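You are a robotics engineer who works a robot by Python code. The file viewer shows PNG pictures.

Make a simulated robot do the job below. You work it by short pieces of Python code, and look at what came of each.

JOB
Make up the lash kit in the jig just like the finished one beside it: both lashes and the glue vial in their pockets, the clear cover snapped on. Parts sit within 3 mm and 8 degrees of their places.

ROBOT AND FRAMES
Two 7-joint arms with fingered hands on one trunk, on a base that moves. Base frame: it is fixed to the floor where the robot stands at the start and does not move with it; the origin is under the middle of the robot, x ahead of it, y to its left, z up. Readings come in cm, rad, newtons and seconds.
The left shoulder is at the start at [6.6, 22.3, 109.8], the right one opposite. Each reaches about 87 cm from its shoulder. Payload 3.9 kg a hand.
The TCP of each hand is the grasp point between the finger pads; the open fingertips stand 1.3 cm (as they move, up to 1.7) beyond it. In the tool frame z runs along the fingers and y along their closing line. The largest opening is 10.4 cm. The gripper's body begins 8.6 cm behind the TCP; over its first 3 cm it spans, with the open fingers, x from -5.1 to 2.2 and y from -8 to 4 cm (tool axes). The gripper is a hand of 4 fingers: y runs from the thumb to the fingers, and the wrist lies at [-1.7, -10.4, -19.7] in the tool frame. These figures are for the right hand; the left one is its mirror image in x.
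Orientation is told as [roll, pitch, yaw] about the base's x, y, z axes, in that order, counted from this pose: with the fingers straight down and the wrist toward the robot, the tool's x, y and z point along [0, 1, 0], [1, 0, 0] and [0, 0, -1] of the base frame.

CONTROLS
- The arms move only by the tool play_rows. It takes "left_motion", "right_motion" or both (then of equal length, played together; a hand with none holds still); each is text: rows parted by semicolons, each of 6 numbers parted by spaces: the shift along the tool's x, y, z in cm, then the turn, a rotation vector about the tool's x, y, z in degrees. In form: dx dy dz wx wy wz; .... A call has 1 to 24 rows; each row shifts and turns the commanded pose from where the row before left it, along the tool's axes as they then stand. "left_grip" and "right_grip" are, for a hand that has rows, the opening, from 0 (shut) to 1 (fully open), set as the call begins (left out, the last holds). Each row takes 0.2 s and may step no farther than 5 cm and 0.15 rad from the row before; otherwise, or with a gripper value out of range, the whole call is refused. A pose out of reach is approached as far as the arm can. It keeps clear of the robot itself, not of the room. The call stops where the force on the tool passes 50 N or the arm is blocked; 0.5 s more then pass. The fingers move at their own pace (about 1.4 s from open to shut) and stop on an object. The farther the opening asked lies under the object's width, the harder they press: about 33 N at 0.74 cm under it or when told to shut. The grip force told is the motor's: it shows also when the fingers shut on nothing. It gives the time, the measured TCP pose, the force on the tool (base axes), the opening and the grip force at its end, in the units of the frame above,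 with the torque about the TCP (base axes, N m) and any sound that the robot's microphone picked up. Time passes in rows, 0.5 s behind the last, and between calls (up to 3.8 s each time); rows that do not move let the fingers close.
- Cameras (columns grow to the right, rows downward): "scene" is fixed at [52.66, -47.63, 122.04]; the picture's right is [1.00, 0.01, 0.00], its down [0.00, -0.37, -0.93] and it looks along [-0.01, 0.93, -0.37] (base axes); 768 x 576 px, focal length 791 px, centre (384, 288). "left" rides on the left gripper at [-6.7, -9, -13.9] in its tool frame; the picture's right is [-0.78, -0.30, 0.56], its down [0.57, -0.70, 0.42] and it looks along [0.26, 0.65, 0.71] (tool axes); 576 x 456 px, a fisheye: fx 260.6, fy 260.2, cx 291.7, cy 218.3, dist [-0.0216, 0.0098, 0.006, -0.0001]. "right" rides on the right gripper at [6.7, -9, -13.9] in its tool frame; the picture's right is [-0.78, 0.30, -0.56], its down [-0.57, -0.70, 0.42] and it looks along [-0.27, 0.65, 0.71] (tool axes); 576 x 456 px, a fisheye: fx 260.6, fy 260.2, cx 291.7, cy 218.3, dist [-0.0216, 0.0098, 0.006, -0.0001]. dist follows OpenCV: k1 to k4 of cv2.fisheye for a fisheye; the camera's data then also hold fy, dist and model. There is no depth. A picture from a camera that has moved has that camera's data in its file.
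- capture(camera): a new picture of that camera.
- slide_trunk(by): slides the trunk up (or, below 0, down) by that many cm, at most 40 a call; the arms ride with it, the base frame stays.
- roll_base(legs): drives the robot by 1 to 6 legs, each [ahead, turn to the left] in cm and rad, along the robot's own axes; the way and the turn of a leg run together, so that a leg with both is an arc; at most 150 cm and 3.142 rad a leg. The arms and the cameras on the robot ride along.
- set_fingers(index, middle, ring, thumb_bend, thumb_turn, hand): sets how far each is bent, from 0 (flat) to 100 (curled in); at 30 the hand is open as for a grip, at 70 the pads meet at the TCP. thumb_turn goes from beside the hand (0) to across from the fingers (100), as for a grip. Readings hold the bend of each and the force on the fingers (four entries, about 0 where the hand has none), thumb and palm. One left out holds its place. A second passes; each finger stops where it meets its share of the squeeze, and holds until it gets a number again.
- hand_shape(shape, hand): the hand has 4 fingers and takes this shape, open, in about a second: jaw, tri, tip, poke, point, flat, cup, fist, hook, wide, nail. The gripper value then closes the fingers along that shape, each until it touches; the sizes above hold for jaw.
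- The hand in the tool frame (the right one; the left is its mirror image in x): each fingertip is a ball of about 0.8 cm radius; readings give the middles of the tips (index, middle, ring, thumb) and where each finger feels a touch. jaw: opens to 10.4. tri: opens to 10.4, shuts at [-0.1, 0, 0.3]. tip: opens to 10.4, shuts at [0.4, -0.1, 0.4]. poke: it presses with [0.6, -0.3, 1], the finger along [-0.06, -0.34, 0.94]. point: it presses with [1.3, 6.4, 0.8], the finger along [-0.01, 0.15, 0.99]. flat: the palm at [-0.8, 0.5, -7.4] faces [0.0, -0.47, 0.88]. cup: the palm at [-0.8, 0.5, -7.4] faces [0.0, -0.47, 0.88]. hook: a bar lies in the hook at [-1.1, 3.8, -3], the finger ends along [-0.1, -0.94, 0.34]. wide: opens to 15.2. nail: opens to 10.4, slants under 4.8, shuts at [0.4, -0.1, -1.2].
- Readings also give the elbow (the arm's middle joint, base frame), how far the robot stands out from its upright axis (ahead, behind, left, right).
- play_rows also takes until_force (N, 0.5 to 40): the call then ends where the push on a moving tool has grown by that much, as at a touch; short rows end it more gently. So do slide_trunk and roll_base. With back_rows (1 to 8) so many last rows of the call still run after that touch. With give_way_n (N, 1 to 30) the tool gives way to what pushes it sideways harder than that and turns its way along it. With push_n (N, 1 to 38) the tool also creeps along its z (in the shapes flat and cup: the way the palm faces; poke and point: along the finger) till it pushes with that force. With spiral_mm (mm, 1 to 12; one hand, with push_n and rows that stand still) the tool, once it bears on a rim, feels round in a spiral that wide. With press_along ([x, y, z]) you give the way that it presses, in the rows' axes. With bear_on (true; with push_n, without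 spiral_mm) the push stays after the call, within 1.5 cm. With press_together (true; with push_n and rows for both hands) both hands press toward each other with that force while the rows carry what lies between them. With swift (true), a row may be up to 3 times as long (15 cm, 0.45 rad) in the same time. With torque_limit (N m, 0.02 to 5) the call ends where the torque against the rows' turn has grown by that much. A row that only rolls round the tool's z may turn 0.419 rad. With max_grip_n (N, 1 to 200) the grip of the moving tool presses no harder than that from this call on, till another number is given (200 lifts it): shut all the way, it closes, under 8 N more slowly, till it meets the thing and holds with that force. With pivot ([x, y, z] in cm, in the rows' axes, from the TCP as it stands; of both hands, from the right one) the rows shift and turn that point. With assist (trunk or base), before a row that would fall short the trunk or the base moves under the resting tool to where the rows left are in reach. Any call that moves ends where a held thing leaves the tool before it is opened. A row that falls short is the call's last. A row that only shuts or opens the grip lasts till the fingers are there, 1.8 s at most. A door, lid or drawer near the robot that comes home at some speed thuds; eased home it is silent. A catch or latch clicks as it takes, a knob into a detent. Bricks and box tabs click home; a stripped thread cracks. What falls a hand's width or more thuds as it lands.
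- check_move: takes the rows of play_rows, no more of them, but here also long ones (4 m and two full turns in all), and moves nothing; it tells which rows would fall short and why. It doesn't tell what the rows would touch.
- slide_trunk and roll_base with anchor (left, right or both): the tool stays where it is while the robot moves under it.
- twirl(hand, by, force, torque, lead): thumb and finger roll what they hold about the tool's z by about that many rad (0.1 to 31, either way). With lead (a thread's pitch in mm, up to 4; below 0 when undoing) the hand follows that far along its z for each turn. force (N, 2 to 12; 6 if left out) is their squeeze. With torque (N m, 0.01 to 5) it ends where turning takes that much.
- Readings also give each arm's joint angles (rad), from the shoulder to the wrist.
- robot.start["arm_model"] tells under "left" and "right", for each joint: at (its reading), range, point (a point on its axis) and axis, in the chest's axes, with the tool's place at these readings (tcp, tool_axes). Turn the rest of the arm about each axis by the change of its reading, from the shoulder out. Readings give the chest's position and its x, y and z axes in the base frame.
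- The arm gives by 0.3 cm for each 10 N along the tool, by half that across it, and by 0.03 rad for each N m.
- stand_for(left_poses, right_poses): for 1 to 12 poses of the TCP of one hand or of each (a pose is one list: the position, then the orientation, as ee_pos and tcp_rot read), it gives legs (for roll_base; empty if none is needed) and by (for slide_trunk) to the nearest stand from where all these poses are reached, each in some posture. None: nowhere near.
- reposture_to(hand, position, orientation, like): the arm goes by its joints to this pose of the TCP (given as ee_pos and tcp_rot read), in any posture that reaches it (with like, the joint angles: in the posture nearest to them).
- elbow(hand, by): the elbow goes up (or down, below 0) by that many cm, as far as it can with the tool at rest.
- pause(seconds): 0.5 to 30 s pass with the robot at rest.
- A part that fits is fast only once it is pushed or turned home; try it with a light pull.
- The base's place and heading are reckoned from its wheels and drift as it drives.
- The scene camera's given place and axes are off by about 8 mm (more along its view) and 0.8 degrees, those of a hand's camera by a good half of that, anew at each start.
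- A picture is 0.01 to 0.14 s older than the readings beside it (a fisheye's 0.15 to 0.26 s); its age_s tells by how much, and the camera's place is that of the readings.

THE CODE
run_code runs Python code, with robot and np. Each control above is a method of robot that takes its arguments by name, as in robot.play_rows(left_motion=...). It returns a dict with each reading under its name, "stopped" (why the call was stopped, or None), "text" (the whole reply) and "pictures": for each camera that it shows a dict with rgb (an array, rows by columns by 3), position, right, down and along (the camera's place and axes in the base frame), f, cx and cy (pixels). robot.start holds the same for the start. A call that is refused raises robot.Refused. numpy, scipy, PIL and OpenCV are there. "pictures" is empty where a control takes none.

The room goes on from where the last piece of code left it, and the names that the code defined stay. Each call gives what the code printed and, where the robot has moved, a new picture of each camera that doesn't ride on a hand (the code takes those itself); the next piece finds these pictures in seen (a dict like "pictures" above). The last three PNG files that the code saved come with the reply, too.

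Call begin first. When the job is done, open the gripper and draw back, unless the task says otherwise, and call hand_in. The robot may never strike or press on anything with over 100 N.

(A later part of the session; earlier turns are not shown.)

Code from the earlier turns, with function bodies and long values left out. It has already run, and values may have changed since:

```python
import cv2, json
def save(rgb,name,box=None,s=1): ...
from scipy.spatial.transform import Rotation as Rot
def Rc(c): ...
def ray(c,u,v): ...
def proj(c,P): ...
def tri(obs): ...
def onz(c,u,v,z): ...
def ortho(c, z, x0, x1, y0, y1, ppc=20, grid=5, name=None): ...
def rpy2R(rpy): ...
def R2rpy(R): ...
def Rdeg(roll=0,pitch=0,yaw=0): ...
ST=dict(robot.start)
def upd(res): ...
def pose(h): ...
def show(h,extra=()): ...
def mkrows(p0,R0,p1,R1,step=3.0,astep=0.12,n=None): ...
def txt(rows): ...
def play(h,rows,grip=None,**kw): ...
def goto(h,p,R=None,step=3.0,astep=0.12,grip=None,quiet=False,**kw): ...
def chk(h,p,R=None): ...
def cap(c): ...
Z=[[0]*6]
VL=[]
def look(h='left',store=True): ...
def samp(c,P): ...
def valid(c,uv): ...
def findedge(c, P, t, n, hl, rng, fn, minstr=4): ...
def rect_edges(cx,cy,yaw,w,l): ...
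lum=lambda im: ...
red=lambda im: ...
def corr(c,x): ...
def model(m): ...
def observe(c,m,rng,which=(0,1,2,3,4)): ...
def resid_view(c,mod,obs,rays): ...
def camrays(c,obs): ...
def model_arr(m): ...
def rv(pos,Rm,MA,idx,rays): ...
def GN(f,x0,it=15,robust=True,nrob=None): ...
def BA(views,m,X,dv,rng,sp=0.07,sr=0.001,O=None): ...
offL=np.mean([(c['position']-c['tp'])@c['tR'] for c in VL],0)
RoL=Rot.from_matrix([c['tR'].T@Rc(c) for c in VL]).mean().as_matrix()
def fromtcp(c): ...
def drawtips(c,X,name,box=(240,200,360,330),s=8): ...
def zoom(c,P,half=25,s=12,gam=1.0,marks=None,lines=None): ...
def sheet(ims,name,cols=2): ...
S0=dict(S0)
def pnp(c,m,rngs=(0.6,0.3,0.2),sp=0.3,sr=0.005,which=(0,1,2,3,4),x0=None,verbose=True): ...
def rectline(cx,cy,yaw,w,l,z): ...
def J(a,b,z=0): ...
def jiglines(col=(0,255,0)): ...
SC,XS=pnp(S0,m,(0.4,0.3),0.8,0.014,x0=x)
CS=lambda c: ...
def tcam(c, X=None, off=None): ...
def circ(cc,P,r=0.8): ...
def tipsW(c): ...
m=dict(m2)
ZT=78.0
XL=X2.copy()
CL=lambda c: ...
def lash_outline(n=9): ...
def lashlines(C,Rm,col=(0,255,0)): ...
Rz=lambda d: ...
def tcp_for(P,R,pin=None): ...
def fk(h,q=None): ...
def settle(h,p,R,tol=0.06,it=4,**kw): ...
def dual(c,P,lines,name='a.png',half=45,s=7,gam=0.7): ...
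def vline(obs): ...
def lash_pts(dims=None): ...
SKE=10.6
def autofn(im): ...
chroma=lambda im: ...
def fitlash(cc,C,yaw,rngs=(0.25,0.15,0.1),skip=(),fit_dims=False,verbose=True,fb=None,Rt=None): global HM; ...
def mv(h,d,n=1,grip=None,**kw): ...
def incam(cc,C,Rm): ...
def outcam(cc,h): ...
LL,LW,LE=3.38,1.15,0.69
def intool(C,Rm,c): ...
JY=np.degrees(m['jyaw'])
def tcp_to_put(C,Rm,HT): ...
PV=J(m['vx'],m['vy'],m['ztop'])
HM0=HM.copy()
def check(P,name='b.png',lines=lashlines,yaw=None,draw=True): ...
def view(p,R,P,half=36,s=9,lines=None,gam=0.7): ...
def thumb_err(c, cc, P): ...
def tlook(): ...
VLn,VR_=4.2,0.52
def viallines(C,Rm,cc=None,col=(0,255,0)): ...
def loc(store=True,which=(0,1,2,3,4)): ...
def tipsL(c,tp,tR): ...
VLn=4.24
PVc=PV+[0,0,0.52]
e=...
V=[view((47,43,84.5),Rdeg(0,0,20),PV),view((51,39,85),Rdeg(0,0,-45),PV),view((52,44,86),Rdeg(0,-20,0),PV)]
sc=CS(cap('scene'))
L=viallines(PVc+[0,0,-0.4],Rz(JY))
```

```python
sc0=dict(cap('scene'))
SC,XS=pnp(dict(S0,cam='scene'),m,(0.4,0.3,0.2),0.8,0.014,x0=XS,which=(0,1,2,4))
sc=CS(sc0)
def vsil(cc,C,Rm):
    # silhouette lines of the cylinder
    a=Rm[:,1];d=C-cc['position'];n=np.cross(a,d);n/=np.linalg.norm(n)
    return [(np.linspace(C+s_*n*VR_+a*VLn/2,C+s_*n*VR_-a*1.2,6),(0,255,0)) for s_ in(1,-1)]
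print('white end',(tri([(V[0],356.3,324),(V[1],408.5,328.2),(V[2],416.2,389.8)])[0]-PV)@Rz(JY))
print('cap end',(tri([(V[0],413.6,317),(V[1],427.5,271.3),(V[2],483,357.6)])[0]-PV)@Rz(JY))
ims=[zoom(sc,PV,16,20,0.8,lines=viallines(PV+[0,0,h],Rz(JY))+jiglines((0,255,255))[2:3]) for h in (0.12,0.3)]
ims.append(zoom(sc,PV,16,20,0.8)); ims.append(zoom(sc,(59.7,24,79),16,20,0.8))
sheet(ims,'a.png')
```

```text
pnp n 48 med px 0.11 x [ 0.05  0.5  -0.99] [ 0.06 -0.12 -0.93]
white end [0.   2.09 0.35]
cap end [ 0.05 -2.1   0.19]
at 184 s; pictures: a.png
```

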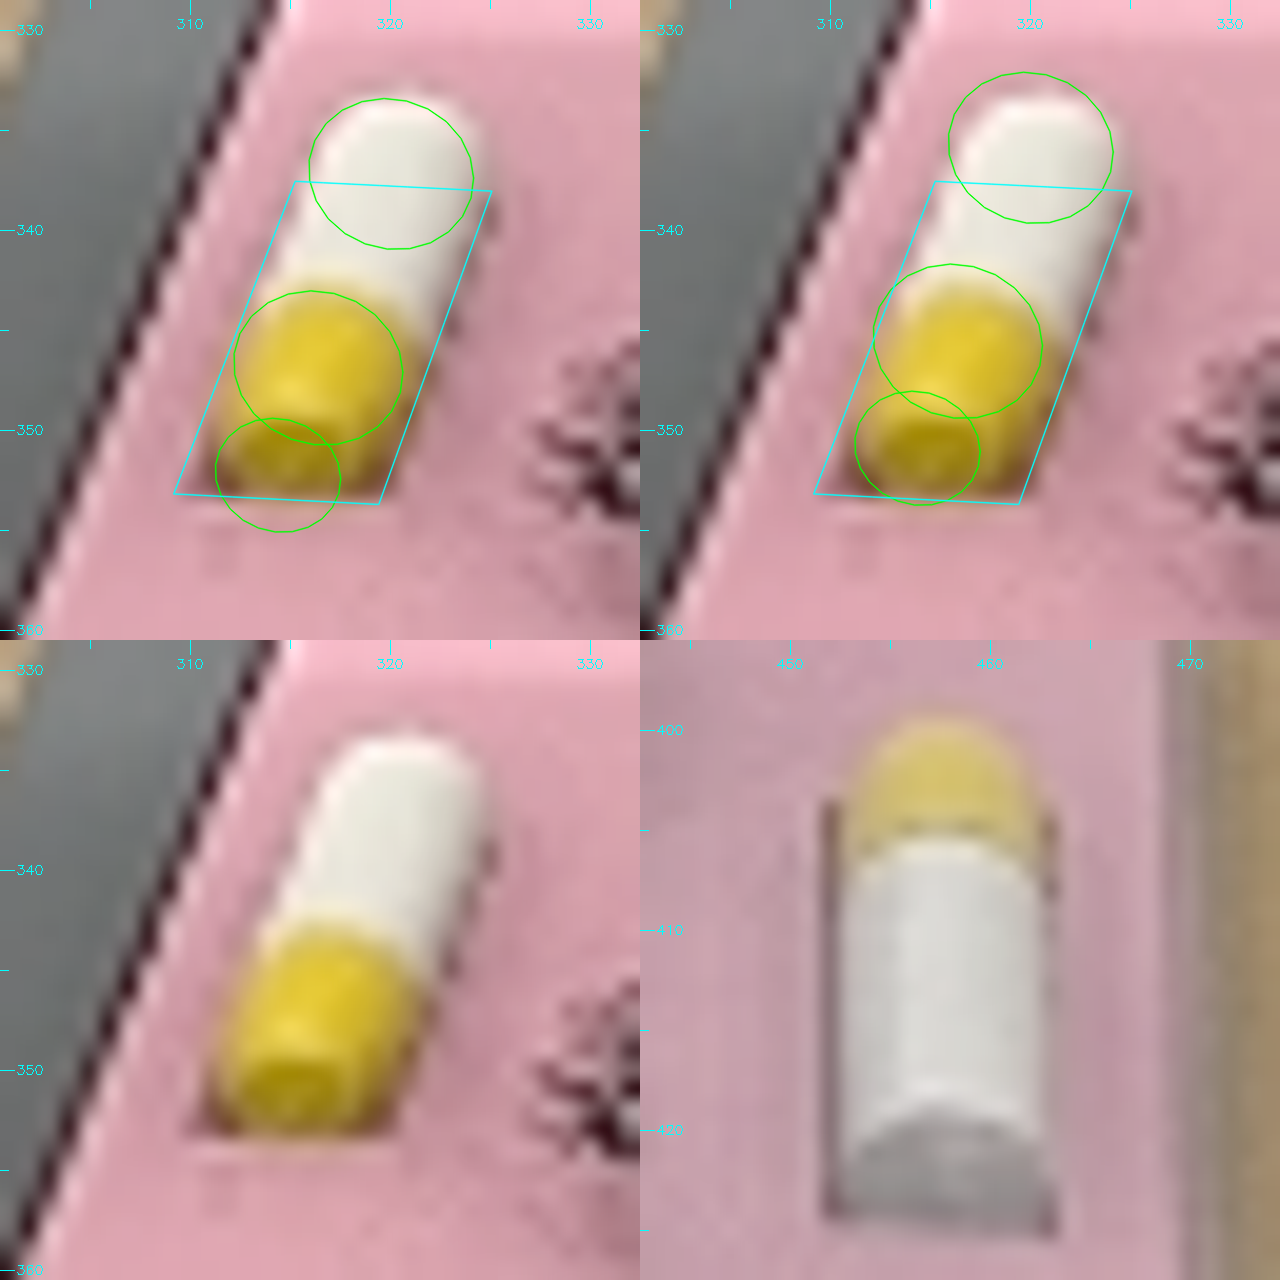

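```python
goto('left',(60,42,92),Rdeg(0,0,-10))
upd(robot.hand_shape(shape='tip',hand='left')); play('left',Z*2,grip=0.40); show('left',['fingertips','elbow'])
for p,R in [((72,36,88),Rdeg(0,0,10)),((75,30,87),Rdeg(0,-10,-35))]:
    print(chk('left',p,R).split('\n')[0])
HM=HM0.copy(); cv2.fillPoly(HM,[np.array([(250,180),(305,205),(305,245),(250,260)],np.int32),np.array([(260,285),(325,290),(325,335),(230,345)],np.int32)],1); HMt=HM
goto('left',(72,36,88),Rdeg(0,0,10)); cA,ccA,tp,tR=loc(); print(ST['left_elbow'])
goto('left',(75,30,87),Rdeg(0,-10,-35)); cB,ccB,tp,tR=loc(); print(ST['left_elbow'])
save(cA['rgb'],'a.png',s=2);save(cB['rgb'],'b.png',s=2)
Pp=np.array([80.1,25.6,79.4])
sheet([zoom(ccA,Pp,30,10,0.8),zoom(ccB,Pp,30,10,0.8)],'c.png')
```

```text
left t 185.0 pos [59.87, 41.94, 91.62] rot [  0.1   0.4 -10. ] F [-0.3, 0.2, 0.0] w 1.57 gf 0.1 stop None
left t 187.9 pos [59.87, 41.91, 91.66] rot [ 0.2  0.1 -9.9] F [0.4, 0.0, 0.8] w 3.93 gf 0.0 stop None
    fingertips [[-0.84, 2.88, 0.54], [1.15, -0.41, -4.59], [2.94, -0.68, -5.39], [0.07, -2.87, 0.25]]
    elbow [15.65, 49.92, 104.58]
every row is in reach
every row is in reach
left t 189.4 pos [71.79, 35.67, 88.19] rot [0.  0.5 9.6] F [0.2, 0.4, 0.7] w 3.93 gf 0.1 stop None
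loc: tcp [71.81 35.68 88.21] corr [ 0.07  0.18 -0.07]
[27.5, 42.09, 101.27]
left t 191.6 pos [75.15, 30.26, 86.9] rot [ -0.2 -10.1 -34.8] F [0.3, 0.3, 0.1] w 3.93 gf 0.1 stop None
loc: tcp [75.14 30.26 86.92] corr [0.19 0.03 0.08]
[29.68, 39.57, 101.08]
at 192 s; pictures: scene, a.png, b.png, c.png
```

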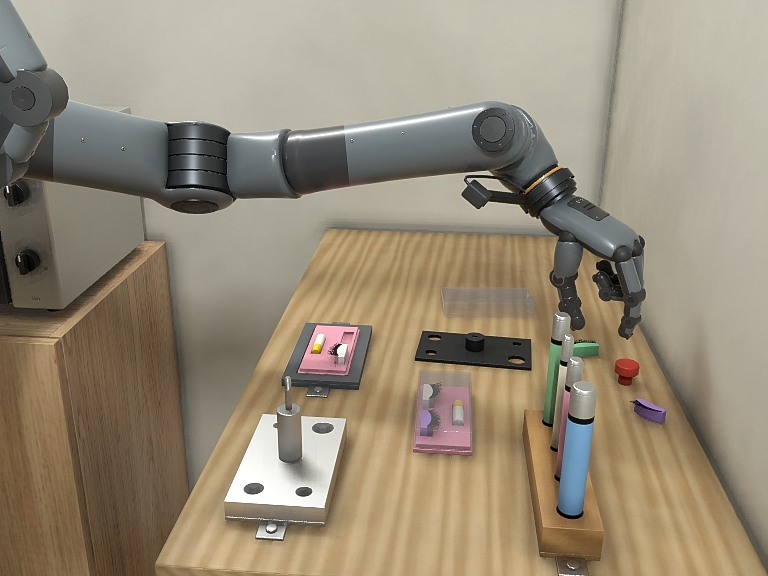

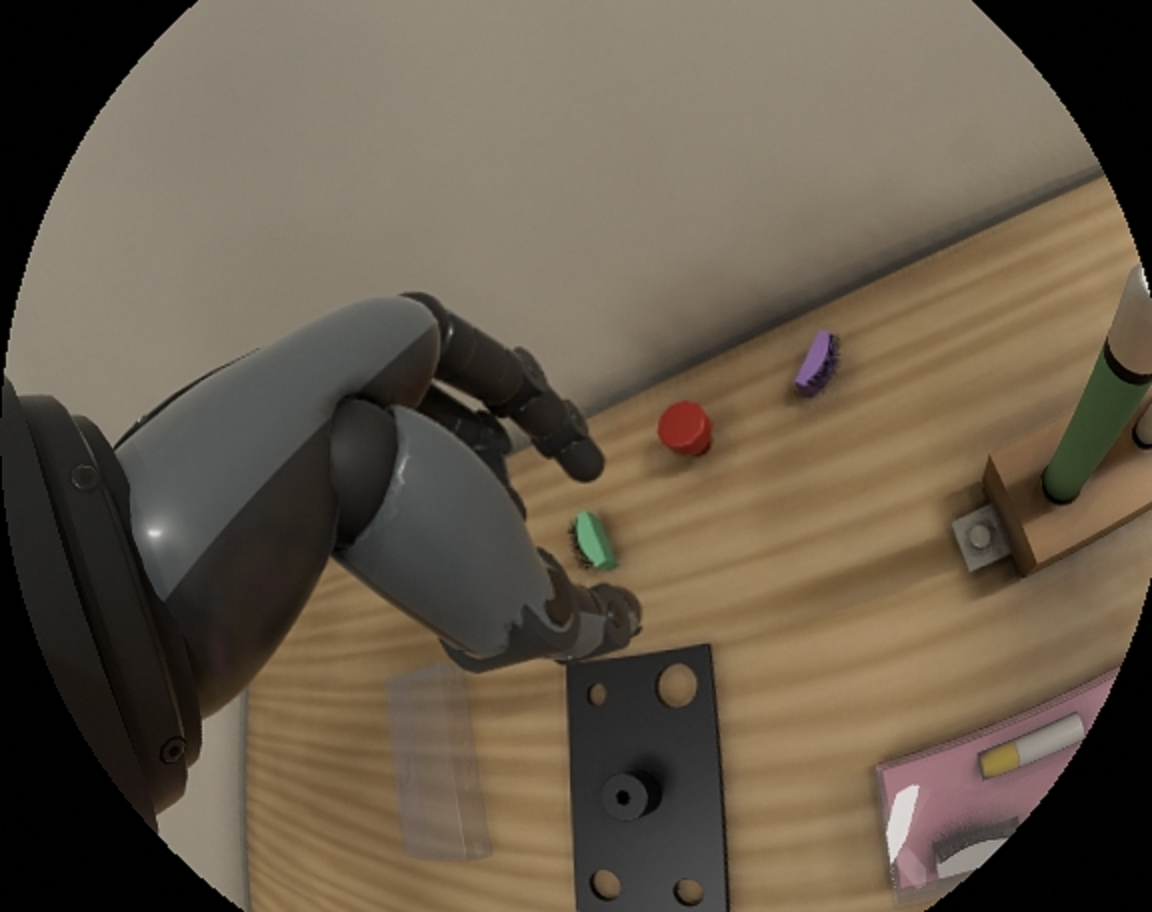

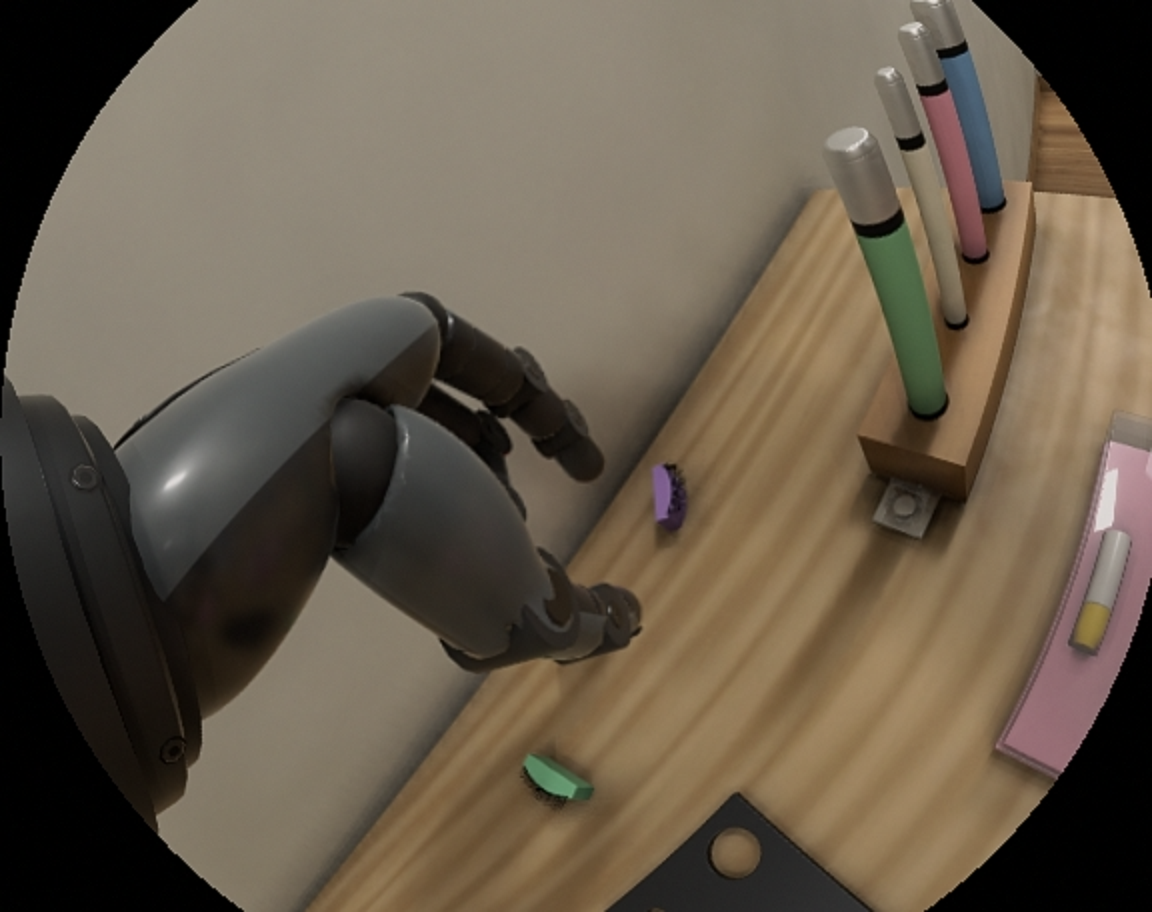

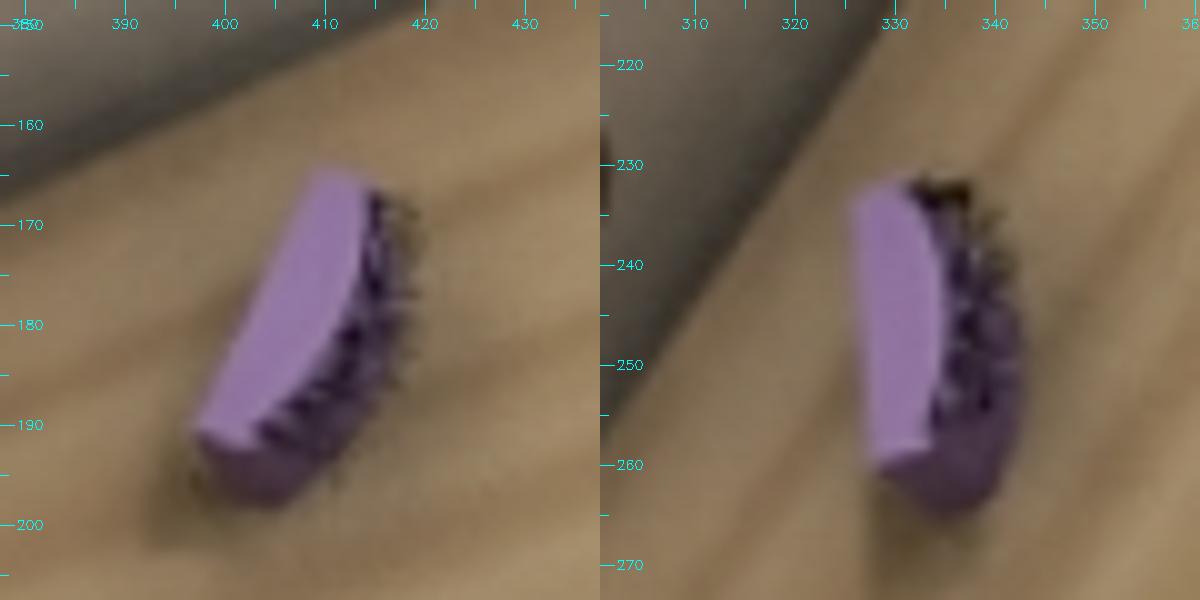

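```python
LH=1.40
for nm,cc,a,b in (('A',ccA,(409.2,163.8),(396.3,190.5)),('B',ccB,(325.3,233),(327.5,260.3))):
    P1,P2=onz(cc,*a,ZT+LH),onz(cc,*b,ZT+LH); yp=np.degrees(np.arctan2(*(P2-P1)[[1,0]]))-90
    Cp=(P1+P2)/2+Rz(yp)@[-LW/2,0,-LH]; print(nm,P1,P2,np.linalg.norm(P1-P2),Cp,yp)
    Cp,yp=fitlash(cc,Cp,yp)
print('table edge',onz(ccA,378,167.5,ZT),onz(ccA,415.5,149.5,ZT),onz(ccB,328.5,216,ZT),onz(ccB,301.5,257,ZT))
print('green top',tri([(ccB,851/2,141/2),(SC,561,316),(CL(VL[12]),599/2,135/2)]))
print('green foot',tri([(ccB,927/2,403/2),(ccA,1061/2,488/2)]))
print('red',tri([(ccA,685/2,426/2),(SC,627,365)]))
# wall line
Wp=np.array([88.43,87.98]); wn=np.array([np.cos(np.radians(-3.7)),np.sin(np.radians(-3.7)),0])
print('wall x at y=25:',Wp[0]+(25-Wp[1])*np.tan(np.radians(3.7)))
```

```text
A [81.6  24.72 79.4 ] [79.4  27.35 79.4 ] 3.434936631038473 [80.06 25.67 78.  ] 40.03636015683492
lash [80.1  25.68 78.  ] yaw 39.3 n 14 rms 0.016 
B [81.65 24.7  79.4 ] [79.41 27.32 79.4 ] 3.4452286541402386 [80.09 25.64 78.  ] 40.50621488555248
lash [80.14 25.65 78.  ] yaw 39.7 n 13 rms 0.017 
table edge [84.38 27.9  78.  ] [84.08 22.91 78.  ] [84.04 22.08 78.  ] [84.28 27.9  78.  ]
green top (array([68.18, 19.09, 92.33]), [0.08, 0.12, 0.19])
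green foot (array([68.02, 19.54, 81.6 ]), [0.1, 0.1])
red (array([79.55, 33.29, 80.22]), [0.11, 0.11])
wall x at y=25: 84.35726609409296
at 192 s; pictures: none, as the robot has not moved
```

```python
Cp,yp=np.array([80.12,25.66,ZT]),39.7
def Rgrasp(ylash,lean,pitch=0,dyaw=0):
    R=Rdeg(0,0,ylash-90+SKE+dyaw); u=Rz(ylash)@[0,-1,0]; w=Rz(ylash)@[1,0,0]
    # lean: top of the hand goes toward -w (fibres side); pitch: top goes toward -u (thumb side)
    Q=Rot.from_rotvec(np.radians(lean)*np.cross([0,0,1],-w)).as_matrix()@Rot.from_rotvec(np.radians(pitch)*np.cross([0,0,1],-u)).as_matrix()
    return Q@R
PINE=np.array([-0.42,-0.1,0.38])
goto('left',(62,34,97),Rdeg(0,0,-35))
ims=[];SIL=[]
for lean in (20,35):
    R=Rz(3.7)@Rgrasp(yp,lean,4); P=np.array([48.3,26,99.])
    goto('left',tcp_for(P,R,PINE),R); upd(robot.pause(seconds=0.5)); sc=CS(cap('scene')); p_,R_=pose('left'); P=p_+R_@PINE
    L=[(np.array([P+[d,0,-3],P+[d,0,12]]),(0,255,0) if d in(0,4) else (255,255,0)) for d in (0,3,4,5)]
    T=[p_+R_@np.array(ST['left_fingertips'][i]) for i in (0,3)]
    ims.append(zoom(sc,P+[-1,0,4],85,4,0.8,lines=L+[(circ(sc,t),(0,255,255)) for t in T])); SIL.append((sc,p_,R_)); print(fk('left')[0][3:])
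sheet(ims,'a.png')
```

```text
left t 193.8 pos [61.73, 34.03, 96.92] rot [  0.3  -0.4 -34.9] F [0.9, -0.9, -0.1] w 3.93 gf 0.0 stop None
left t 195.5 pos [48.54, 26.2, 100.09] rot [ 18.8  -7.2 -38.2] F [1.0, 0.6, -0.2] w 3.93 gf 0.1 stop None
[[  9.22  51.2  107.55]
 [ 18.01  44.59 110.19]
 [ 35.76  30.36 117.78]
 [ 39.62  29.12 114.07]
 [ 48.72  26.21 100.08]]
left t 197.5 pos [49.02, 26.33, 99.5] rot [ 26.8  -7.9 -39.3] F [0.4, -0.4, -0.8] w 3.93 gf 0.0 stop None
[[  6.27  49.93 118.35]
 [ 15.56  43.7  116.67]
 [ 34.35  28.79 116.19]
 [ 38.55  27.91 112.76]
 [ 48.94  26.33  99.48]]
at 198 s; pictures: scene, a.png
```

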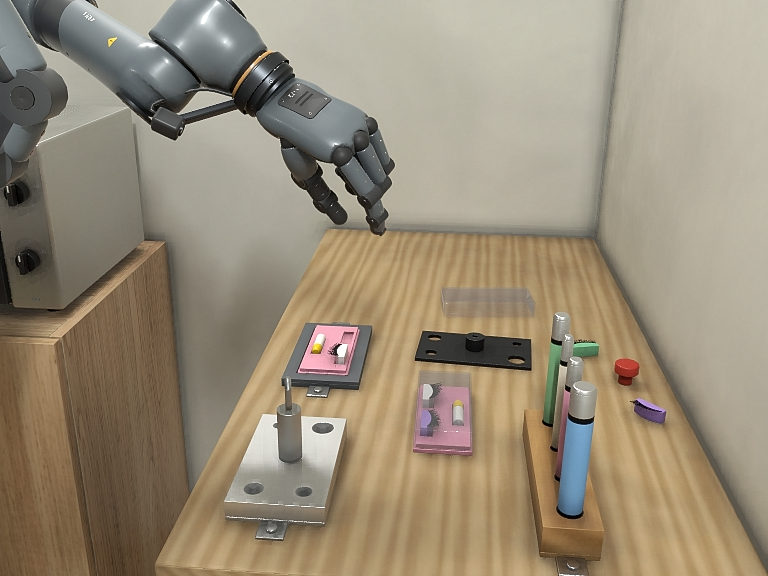

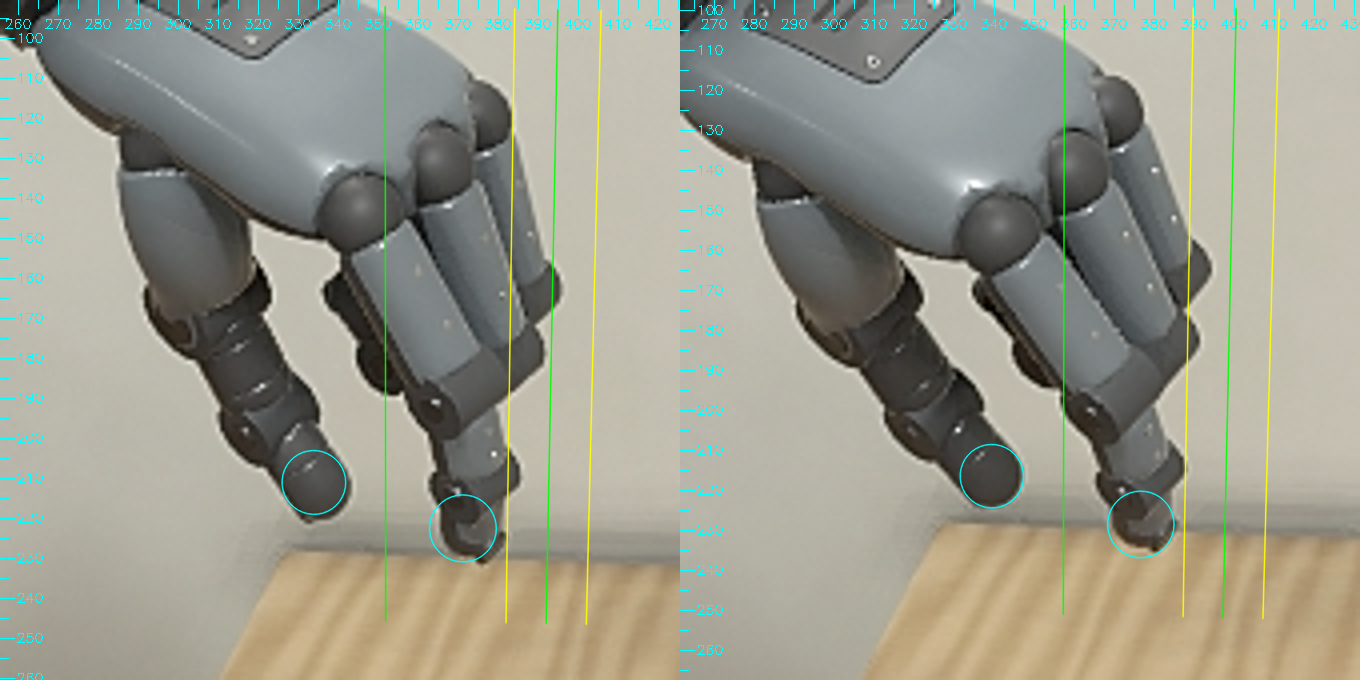

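```python
print(np.degrees(R2rpy(Rz(3.7)@Rgrasp(yp,20,4))),np.degrees(R2rpy(Rz(3.7)@Rgrasp(yp,35,4))), ST['left_joint angles'])
Gp=Cp+Rz(yp)@[0.22,0,1.15]
goto('left',(66,36,96),Rgrasp(yp,15,4)); show('left',['joint angles','elbow'])
camT=offL+RoL@XL[:3]
for lean in (22,27,32):
    R=Rgrasp(yp,lean,4); p=tcp_for(Gp,R,PINE)
    print(lean,'tcp',p,'cam',p+R@camT,'wrist',p+R@[1.7,-10.4,-19.7],'tube dist',np.linalg.norm((p+R@camT)[:2]-[68.1,19.2]))
    p0,R0_=pose('left'); p1=p+[0,0,8]
    rows=mkrows(p0,R0_,p1,R,3,0.12)+mkrows(p1,R,p,R,2)
    print(robot.check_move(left_motion=txt(rows))['text'])
```

```text
[ 19.07  -7.32 -37.94] [ 34.1   -9.3  -40.12] [-1.14, 1.801, 1.145, 2.508, 0.981, -0.744, 0.459]
left t 199.9 pos [65.81, 35.92, 96.3] rot [ 14.3  -6.8 -41.3] F [-0.9, 0.3, 0.1] w 3.93 gf 0.1 stop None
left t 199.9 pos [65.81, 35.92, 96.3] rot [ 14.3  -6.8 -41.3] F [-0.9, 0.3, 0.1] w 3.93 gf 0.1 stop None
    joint angles [-1.089, 2.367, 0.953, 1.529, 2.3, -0.513, -0.627]
    elbow [20.16, 43.22, 123.17]
22 tcp [80.48 25.97 79.66] cam [65.83 24.53 88.5 ] wrist [67.27 30.44 97.11] tube dist 5.7975854524582475
left hand would fall short: row 3, 4, 5, 6, 7, 8, 9, 10, 11 (row 3: joint 1, 2 at its end (1 is at the shoulder); short by 3.2 cm and 0.017 rad; another posture of the arm reaches the last pose; with assist the robot looks for a place from which the rows are in reach)
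left fingertips at the last pose, as now bent (base frame): [[82.3, 23.9, 79.1], [79.5, 26.4, 84.1], [80.1, 27.8, 85.5], [78.6, 28.1, 78.8]]
27 tcp [80.45 25.94 79.68] cam [65.23 24.04 87.43] wrist [66.08 29.46 96.43] tube dist 5.626085212817563
left hand would fall short: row 3, 4, 5, 6, 7, 8, 9, 10, 11 (row 3: joint 1, 2 at its end (1 is at the shoulder); short by 2.8 cm and 0.017 rad; another posture of the arm reaches the last pose; with assist the robot looks for a place from which the rows are in reach)
left fingertips at the last pose, as now bent (base frame): [[82.3, 23.8, 79.1], [79.2, 26.1, 84.0], [79.7, 27.5, 85.5], [78.6, 28.1, 78.8]]
32 tcp [80.41 25.91 79.7 ] cam [64.72 23.61 86.29] wrist [64.95 28.52 95.62] tube dist 5.559763683493752
left hand would fall short: row 3, 4, 5, 6, 7, 8, 9, 10, 11 (row 3: joint 1, 2 at its end (1 is at the shoulder); short by 2.4 cm and 0.035 rad; another posture of the arm reaches the last pose; with assist the robot looks for a place from which the rows are in reach)
left fingertips at the last pose, as now bent (base frame): [[82.3, 23.8, 79.1], [78.8, 25.8, 83.9], [79.2, 27.1, 85.5], [78.6, 28.1, 78.9]]
at 200 s; pictures: scene
```

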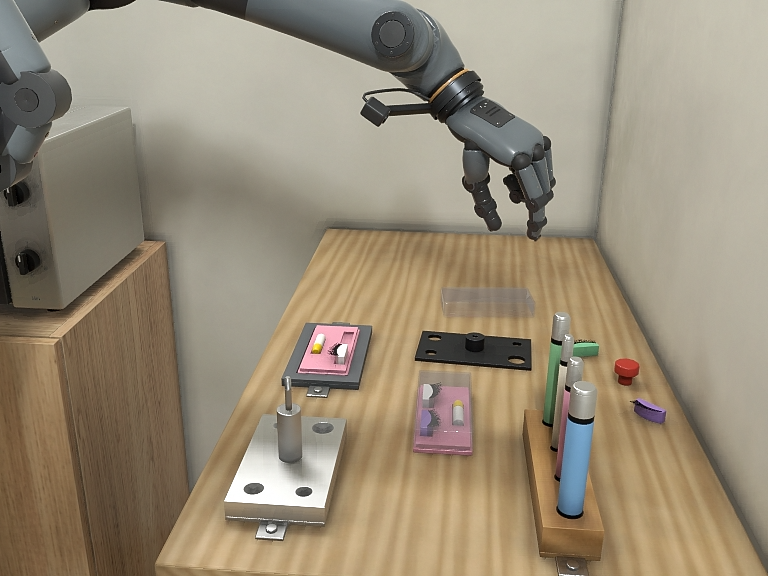

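```python
res=upd(robot.elbow(hand='left',by=-16)); show('left',['joint angles','elbow'])
def chkpath(h,wps):
    p0,R0_=pose(h);rows=[]
    for p,R in wps:
        rows+=mkrows(p0,R0_,np.array(p,float),R,4,0.14);p0,R0_=np.array(p,float),R
    return robot.check_move(**{h+'_motion':txt(rows)})['text'].split('\n')[0]
R=Rgrasp(yp,27,4); p=tcp_for(Gp,R,PINE)
print(chkpath('left',[(p+[-3,0,8],R),(p+[0,0,4],R),(p,R)]))
```

```text
left t 200.5 pos [65.65, 36.07, 96.26] rot [ 14.2  -6.8 -41. ] F [-0.6, 0.2, -0.1] w 3.93 gf 0.0 stop None
    joint angles [-1.136, 2.349, 1.012, 1.538, 2.241, -0.522, -0.592]
    elbow [19.91, 43.69, 122.72]
left hand would fall short: row 2, 3, 4, 5, 6, 7, 8 (row 2: joint 1, 2 at its end (1 is at the shoulder); short by 0.7 cm and 0.0 rad; another posture of the arm reaches the last pose; with assist the robot looks for a place from which the rows are in reach)
at 201 s; pictures: scene
```

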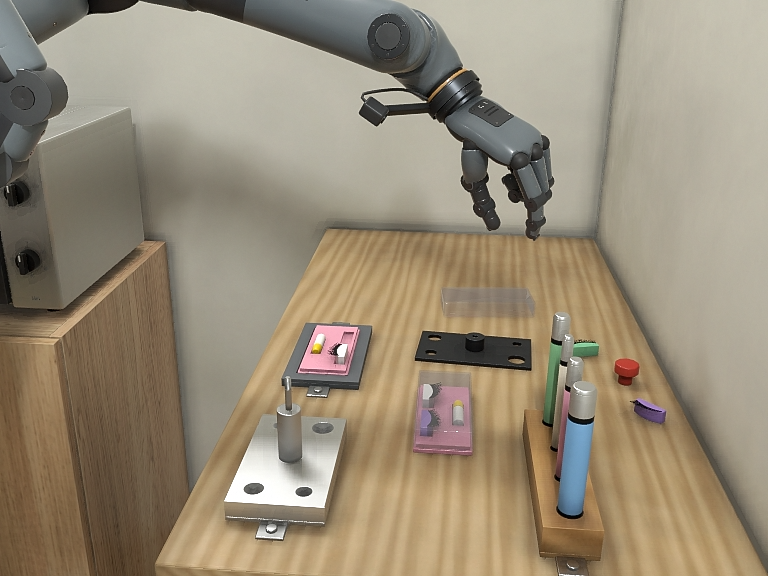

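```python
Rf=Rdeg(0,0,-20)
print(chk('left',(58,44,102),Rf).split('\n')[0])
goto('left',(58,44,102),Rf); show('left',['joint angles','elbow'])
try:
    res=upd(robot.reposture_to(hand='left',position=[58,44,102],orientation=[0,0,float(np.radians(-20))],like=[0.4,1.2,-0.2,1.9,1.4,-1.4,0.0]))
except robot.Refused as e_: print('refused',e_)
show('left',['joint angles','elbow'])
print(chkpath('left',[((68,36,96),Rgrasp(yp,15,4)),(p+[-3,0,8],R),(p+[0,0,4],R),(p,R)]))
```

```text
every row is in reach
left t 201.9 pos [58.45, 43.75, 101.94] rot [  0.1  -0.2 -19.5] F [0.3, 0.5, 0.7] w 3.93 gf 0.1 stop None
left t 201.9 pos [58.45, 43.75, 101.94] rot [  0.1  -0.2 -19.5] F [0.3, 0.5, 0.7] w 3.93 gf 0.1 stop None
    joint angles [-0.806, 2.138, 0.819, 1.578, 2.169, -0.864, -0.201]
    elbow [13.94, 46.55, 123.25]
left t 204.7 pos [58.1, 43.96, 101.97] rot [  0.    0.2 -20.1] F [-0.1, -0.4, 0.8] w 3.93 gf 0.1 stop None
    joint angles [0.466, 1.374, 0.0, 1.717, 1.501, -1.389, -0.037]
    elbow [16.47, 49.68, 106.85]
every row is in reach
at 205 s; pictures: scene
```

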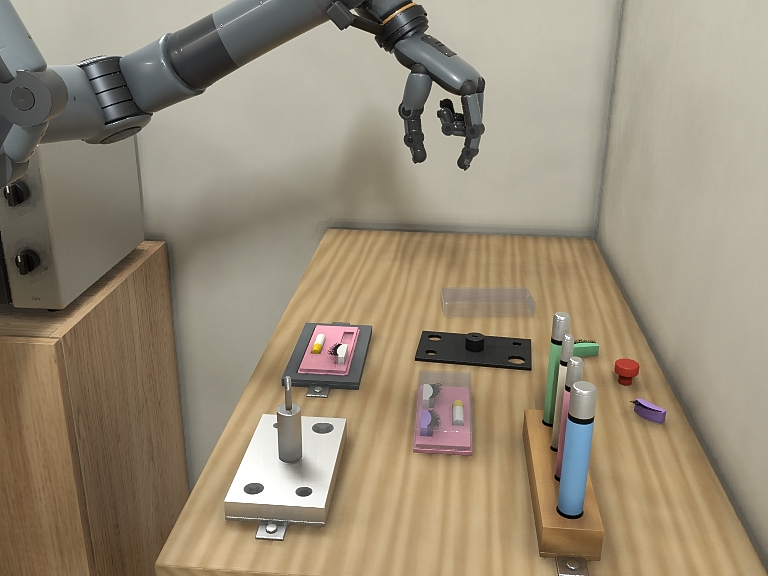

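```python
Rg=Rgrasp(yp,27,4); pg=tcp_for(Gp,Rg,PINE)
goto('left',(70,35,95),Rg,step=2.5); show('left',['joint angles','elbow'])
goto('left',pg+[-3.5,1,8],Rg,step=2); show('left',['joint angles','elbow'])
goto('left',pg+[-2,0.3,4.5],Rg,step=1,until_force=3); show('left',['joint angles','elbow'])
c,cc,tp,tR=loc(); save(c['rgb'],'a.png',s=2)
sc=CS(cap('scene')); save(sc['rgb'],'b.png',(400,180,720,470),3)
```

```text
left t 206.7 pos [69.99, 35.07, 95.14] rot [ 26.1  -8.5 -42.5] F [0.0, 0.9, 0.3] w 3.93 gf 0.1 stop None
left t 206.7 pos [69.99, 35.07, 95.14] rot [ 26.1  -8.5 -42.5] F [0.0, 0.9, 0.3] w 3.93 gf 0.1 stop None
    joint angles [0.63, 1.101, -0.361, 1.7, 1.066, -0.991, -0.351]
    elbow [22.94, 45.91, 101.64]
left t 208.6 pos [76.79, 26.76, 87.66] rot [ 26.1  -8.5 -42.5] F [0.2, 0.7, 0.3] w 3.93 gf 0.0 stop None
left t 208.6 pos [76.79, 26.76, 87.66] rot [ 26.1  -8.5 -42.5] F [0.2, 0.7, 0.3] w 3.93 gf 0.0 stop None
    joint angles [0.794, 0.806, -0.579, 1.422, 0.833, -0.88, -0.293]
    elbow [28.85, 38.93, 98.18]
left t 210.6 pos [78.4, 26.43, 84.17] rot [ 25.7  -8.1 -42.9] F [-0.4, -0.2, -0.5] w 3.93 gf 0.2 stop None
left t 210.6 pos [78.4, 26.43, 84.17] rot [ 25.7  -8.1 -42.9] F [-0.4, -0.2, -0.5] w 3.93 gf 0.2 stop None
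    joint angles [0.819, 0.738, -0.618, 1.286, 0.838, -0.805, -0.351]
    elbow [29.6, 36.98, 97.3]
few obs 0
loc: tcp [78.4  26.42 84.19] corr [0. 0. 0.]
at 211 s; pictures: scene, a.png, b.png
```

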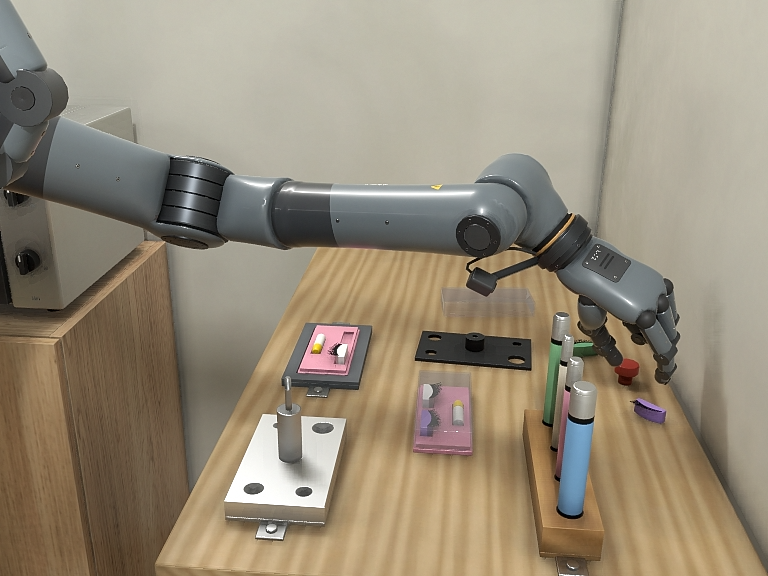

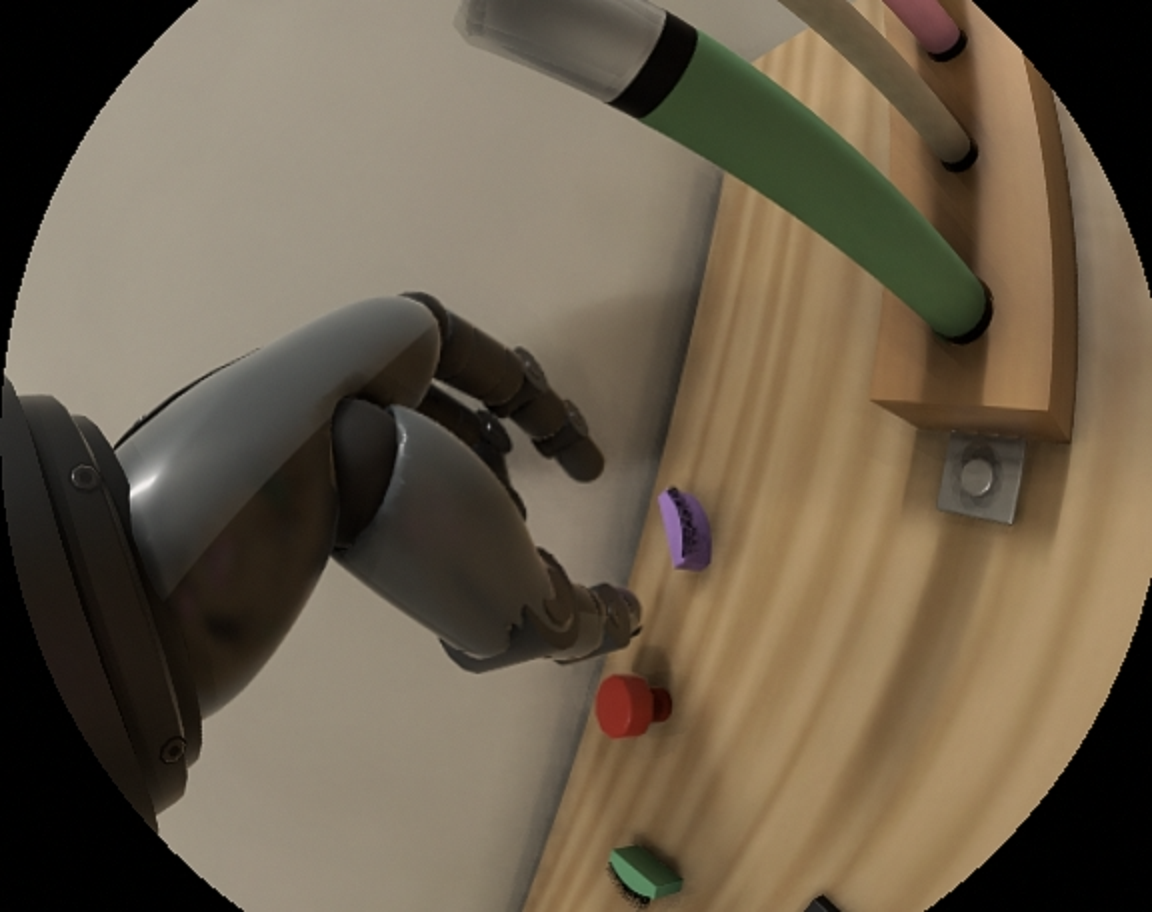

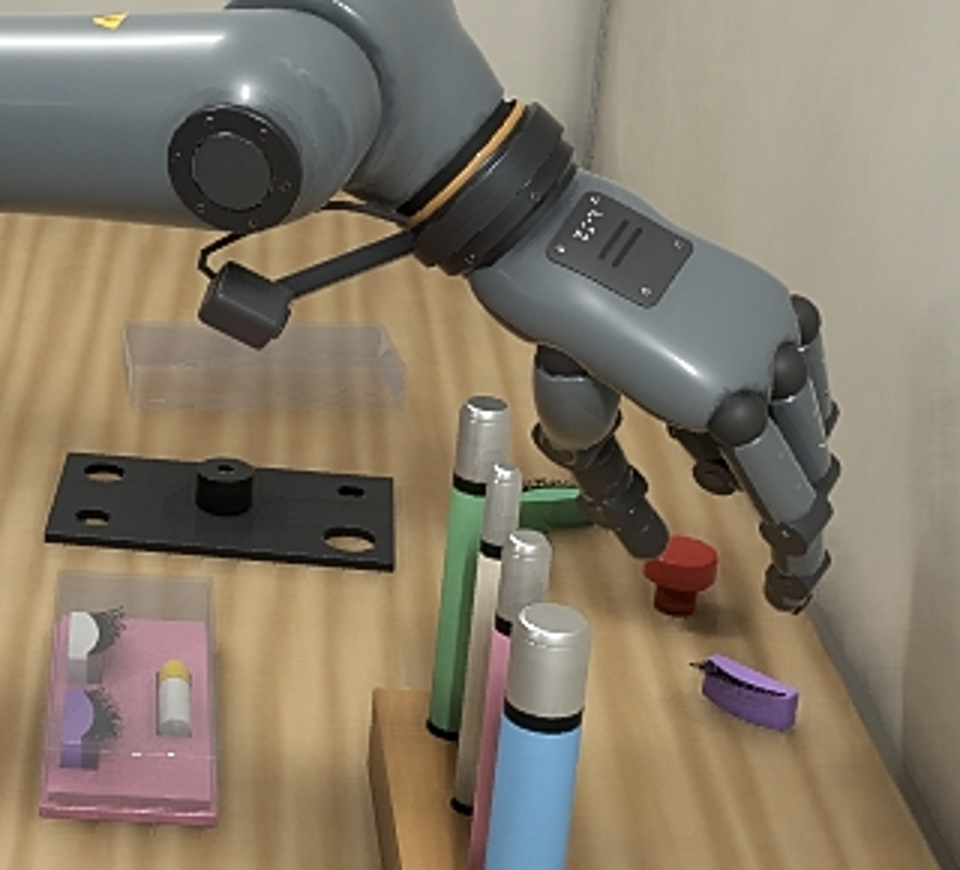

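```python
res=goto('left',pg+[0.15,0,3.0],Rg,step=0.2,until_force=2.2); show('left',['finger forces','touch'])
c=look(); cc=CL(c); show('left',['finger forces','mean force','fingertips'])
def both(c,C,y,name='a.png',half=45,s=8):
    cc=CL(c);T=tipsW(c); sc=CS(cap('scene')); print('tips in lash frame',[(t-C)@Rz(y) for t in T])
    P=(C+[0,0,0.7]+(T[0]+T[1])/2)/2
    sheet([zoom(cc,P,half,s,0.75,lines=lashlines(C,Rz(y))+[(circ(cc,t,r_),(0,255,255)) for t,r_ in zip(T,(0.7,0.83))]),zoom(sc,P,half,s,0.75,lines=lashlines(C,Rz(y))+[(circ(sc,t,r_),(0,255,255)) for t,r_ in zip(T,(0.7,0.83))])],name); return sc
sc=both(c,Cp,yp)
```

```text
left t 214.2 pos [80.83, 26.03, 82.6] rot [ 26.5  -8.1 -42.5] F [-0.4, -0.3, -0.5] w 3.93 gf 0.0 stop None
left t 214.2 pos [80.83, 26.03, 82.6] rot [ 26.5  -8.1 -42.5] F [-0.4, -0.3, -0.5] w 3.93 gf 0.0 stop None
    finger forces [0.1, 0.0, 0.0, 0.0, 0.1, 0.0]
    touch [[-0.44, 0.2, -0.6], None, None, [-0.34, -0.8, -0.81]]
left t 214.7 pos [80.8, 26.01, 82.58] rot [ 26.5  -8.1 -42.5] F [-0.2, 0.8, -0.1] w 3.93 gf 0.0 stop None
    finger forces [0.1, 0.1, 0.0, 0.0, 0.0, 0.0]
    mean force [0.11, 0.05, 0.08]
    fingertips [[-0.87, 2.69, 0.54], [1.15, -0.41, -4.59], [2.94, -0.68, -5.39], [0.07, -2.87, 0.25]]
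tips in lash frame [array([ 0.59, -3.  ,  4.09]), array([0.54, 2.65, 3.99])]
at 215 s; pictures: scene, a.png
```

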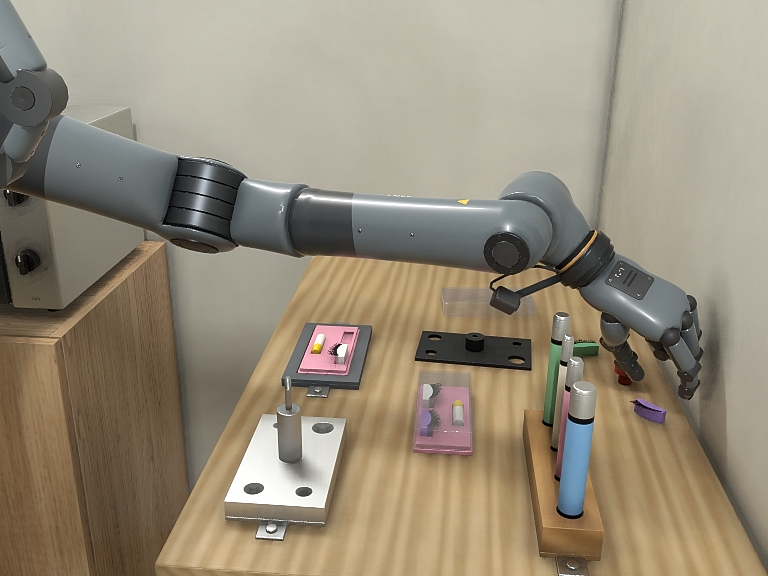

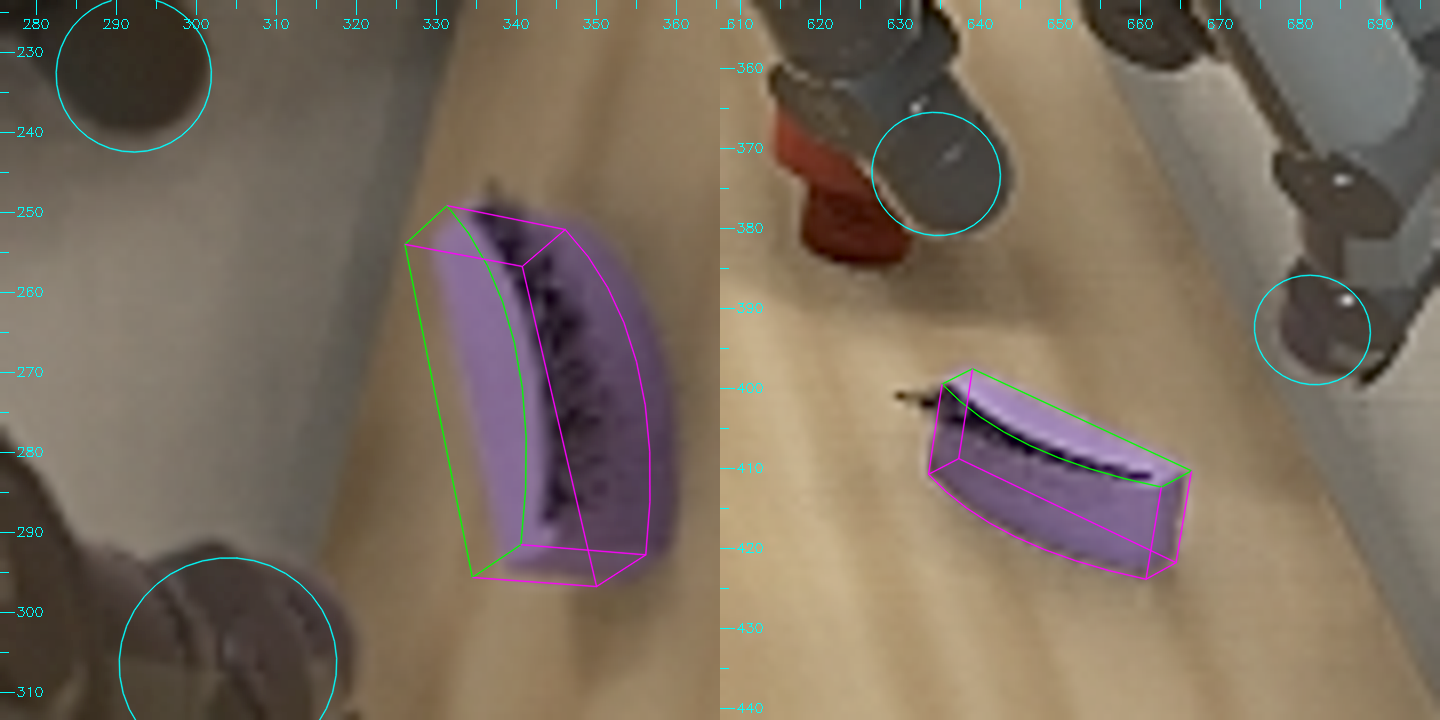

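```python
def offs(c,sc,C,dh,ds):
    cc=CL(c);T=tipsW(c);M=(T[0]+T[1])/2;P=C+[0,0,0.8]
    f=lambda d:np.r_[(proj(cc,P-d)-proj(cc,P)-dh)/0.4,(proj(sc,M+d)-proj(sc,M)-ds)/0.6,d/0.3]
    x,r,sd=GN(f,np.zeros(3),robust=False);print('hand offset',x,'res',r[:4],'sd',sd);return x
d=offs(c,sc,Cp,np.array([3.5,-1.0]),np.array([1.1,-0.5]))
print('tips in lash frame',[(t+d-Cp)@Rz(yp) for t in tipsW(c)])
play('left',Z*2,grip=0.43); show('left',['fingertips'])
tp,tR=pose('left'); cur=(tp+d+tR@PINE-Cp)@Rz(yp); print(cur)
mv('left',Rz(yp)@[0.22-cur[0],-cur[1],0],3,until_force=2.5)
mv('left',(0,0,2.3-cur[2]),6,until_force=2.5); c=look(); show('left',['finger forces','mean force','fingertips'])
sc=both(c,Cp,yp)
```

```text
hand offset [0.2  0.13 0.1 ] res [-0.84  0.01  1.01 -1.4 ] sd [0.06 0.03 0.05]
tips in lash frame [array([ 0.83, -3.03,  4.19]), array([0.77, 2.61, 4.08])]
left t 215.4 pos [80.79, 26.03, 82.57] rot [ 26.5  -8.1 -42.5] F [-0.2, 0.1, 0.2] w 4.29 gf 0.1 stop None
    fingertips [[-0.92, 2.93, 0.48], [1.15, -0.41, -4.59], [2.94, -0.68, -5.39], [0.0, -3.07, 0.41]]
[ 0.78 -0.18  4.13]
left t 218.6 pos [80.26, 25.63, 80.83] rot [ 26.5  -8.1 -42.5] F [-0.2, -0.1, -0.7] w 4.3 gf 0.1 stop None
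    finger forces [0.0, 0.0, 0.1, 0.0, 0.1, 0.0]
    mean force [-0.76, -0.12, 0.1]
    fingertips [[-0.92, 2.93, 0.48], [1.15, -0.41, -4.59], [2.94, -0.68, -5.39], [0.0, -3.07, 0.41]]
tips in lash frame [array([-0.11, -3.19,  2.41]), array([-0.13,  2.87,  2.04])]
at 219 s; pictures: scene, a.png
```

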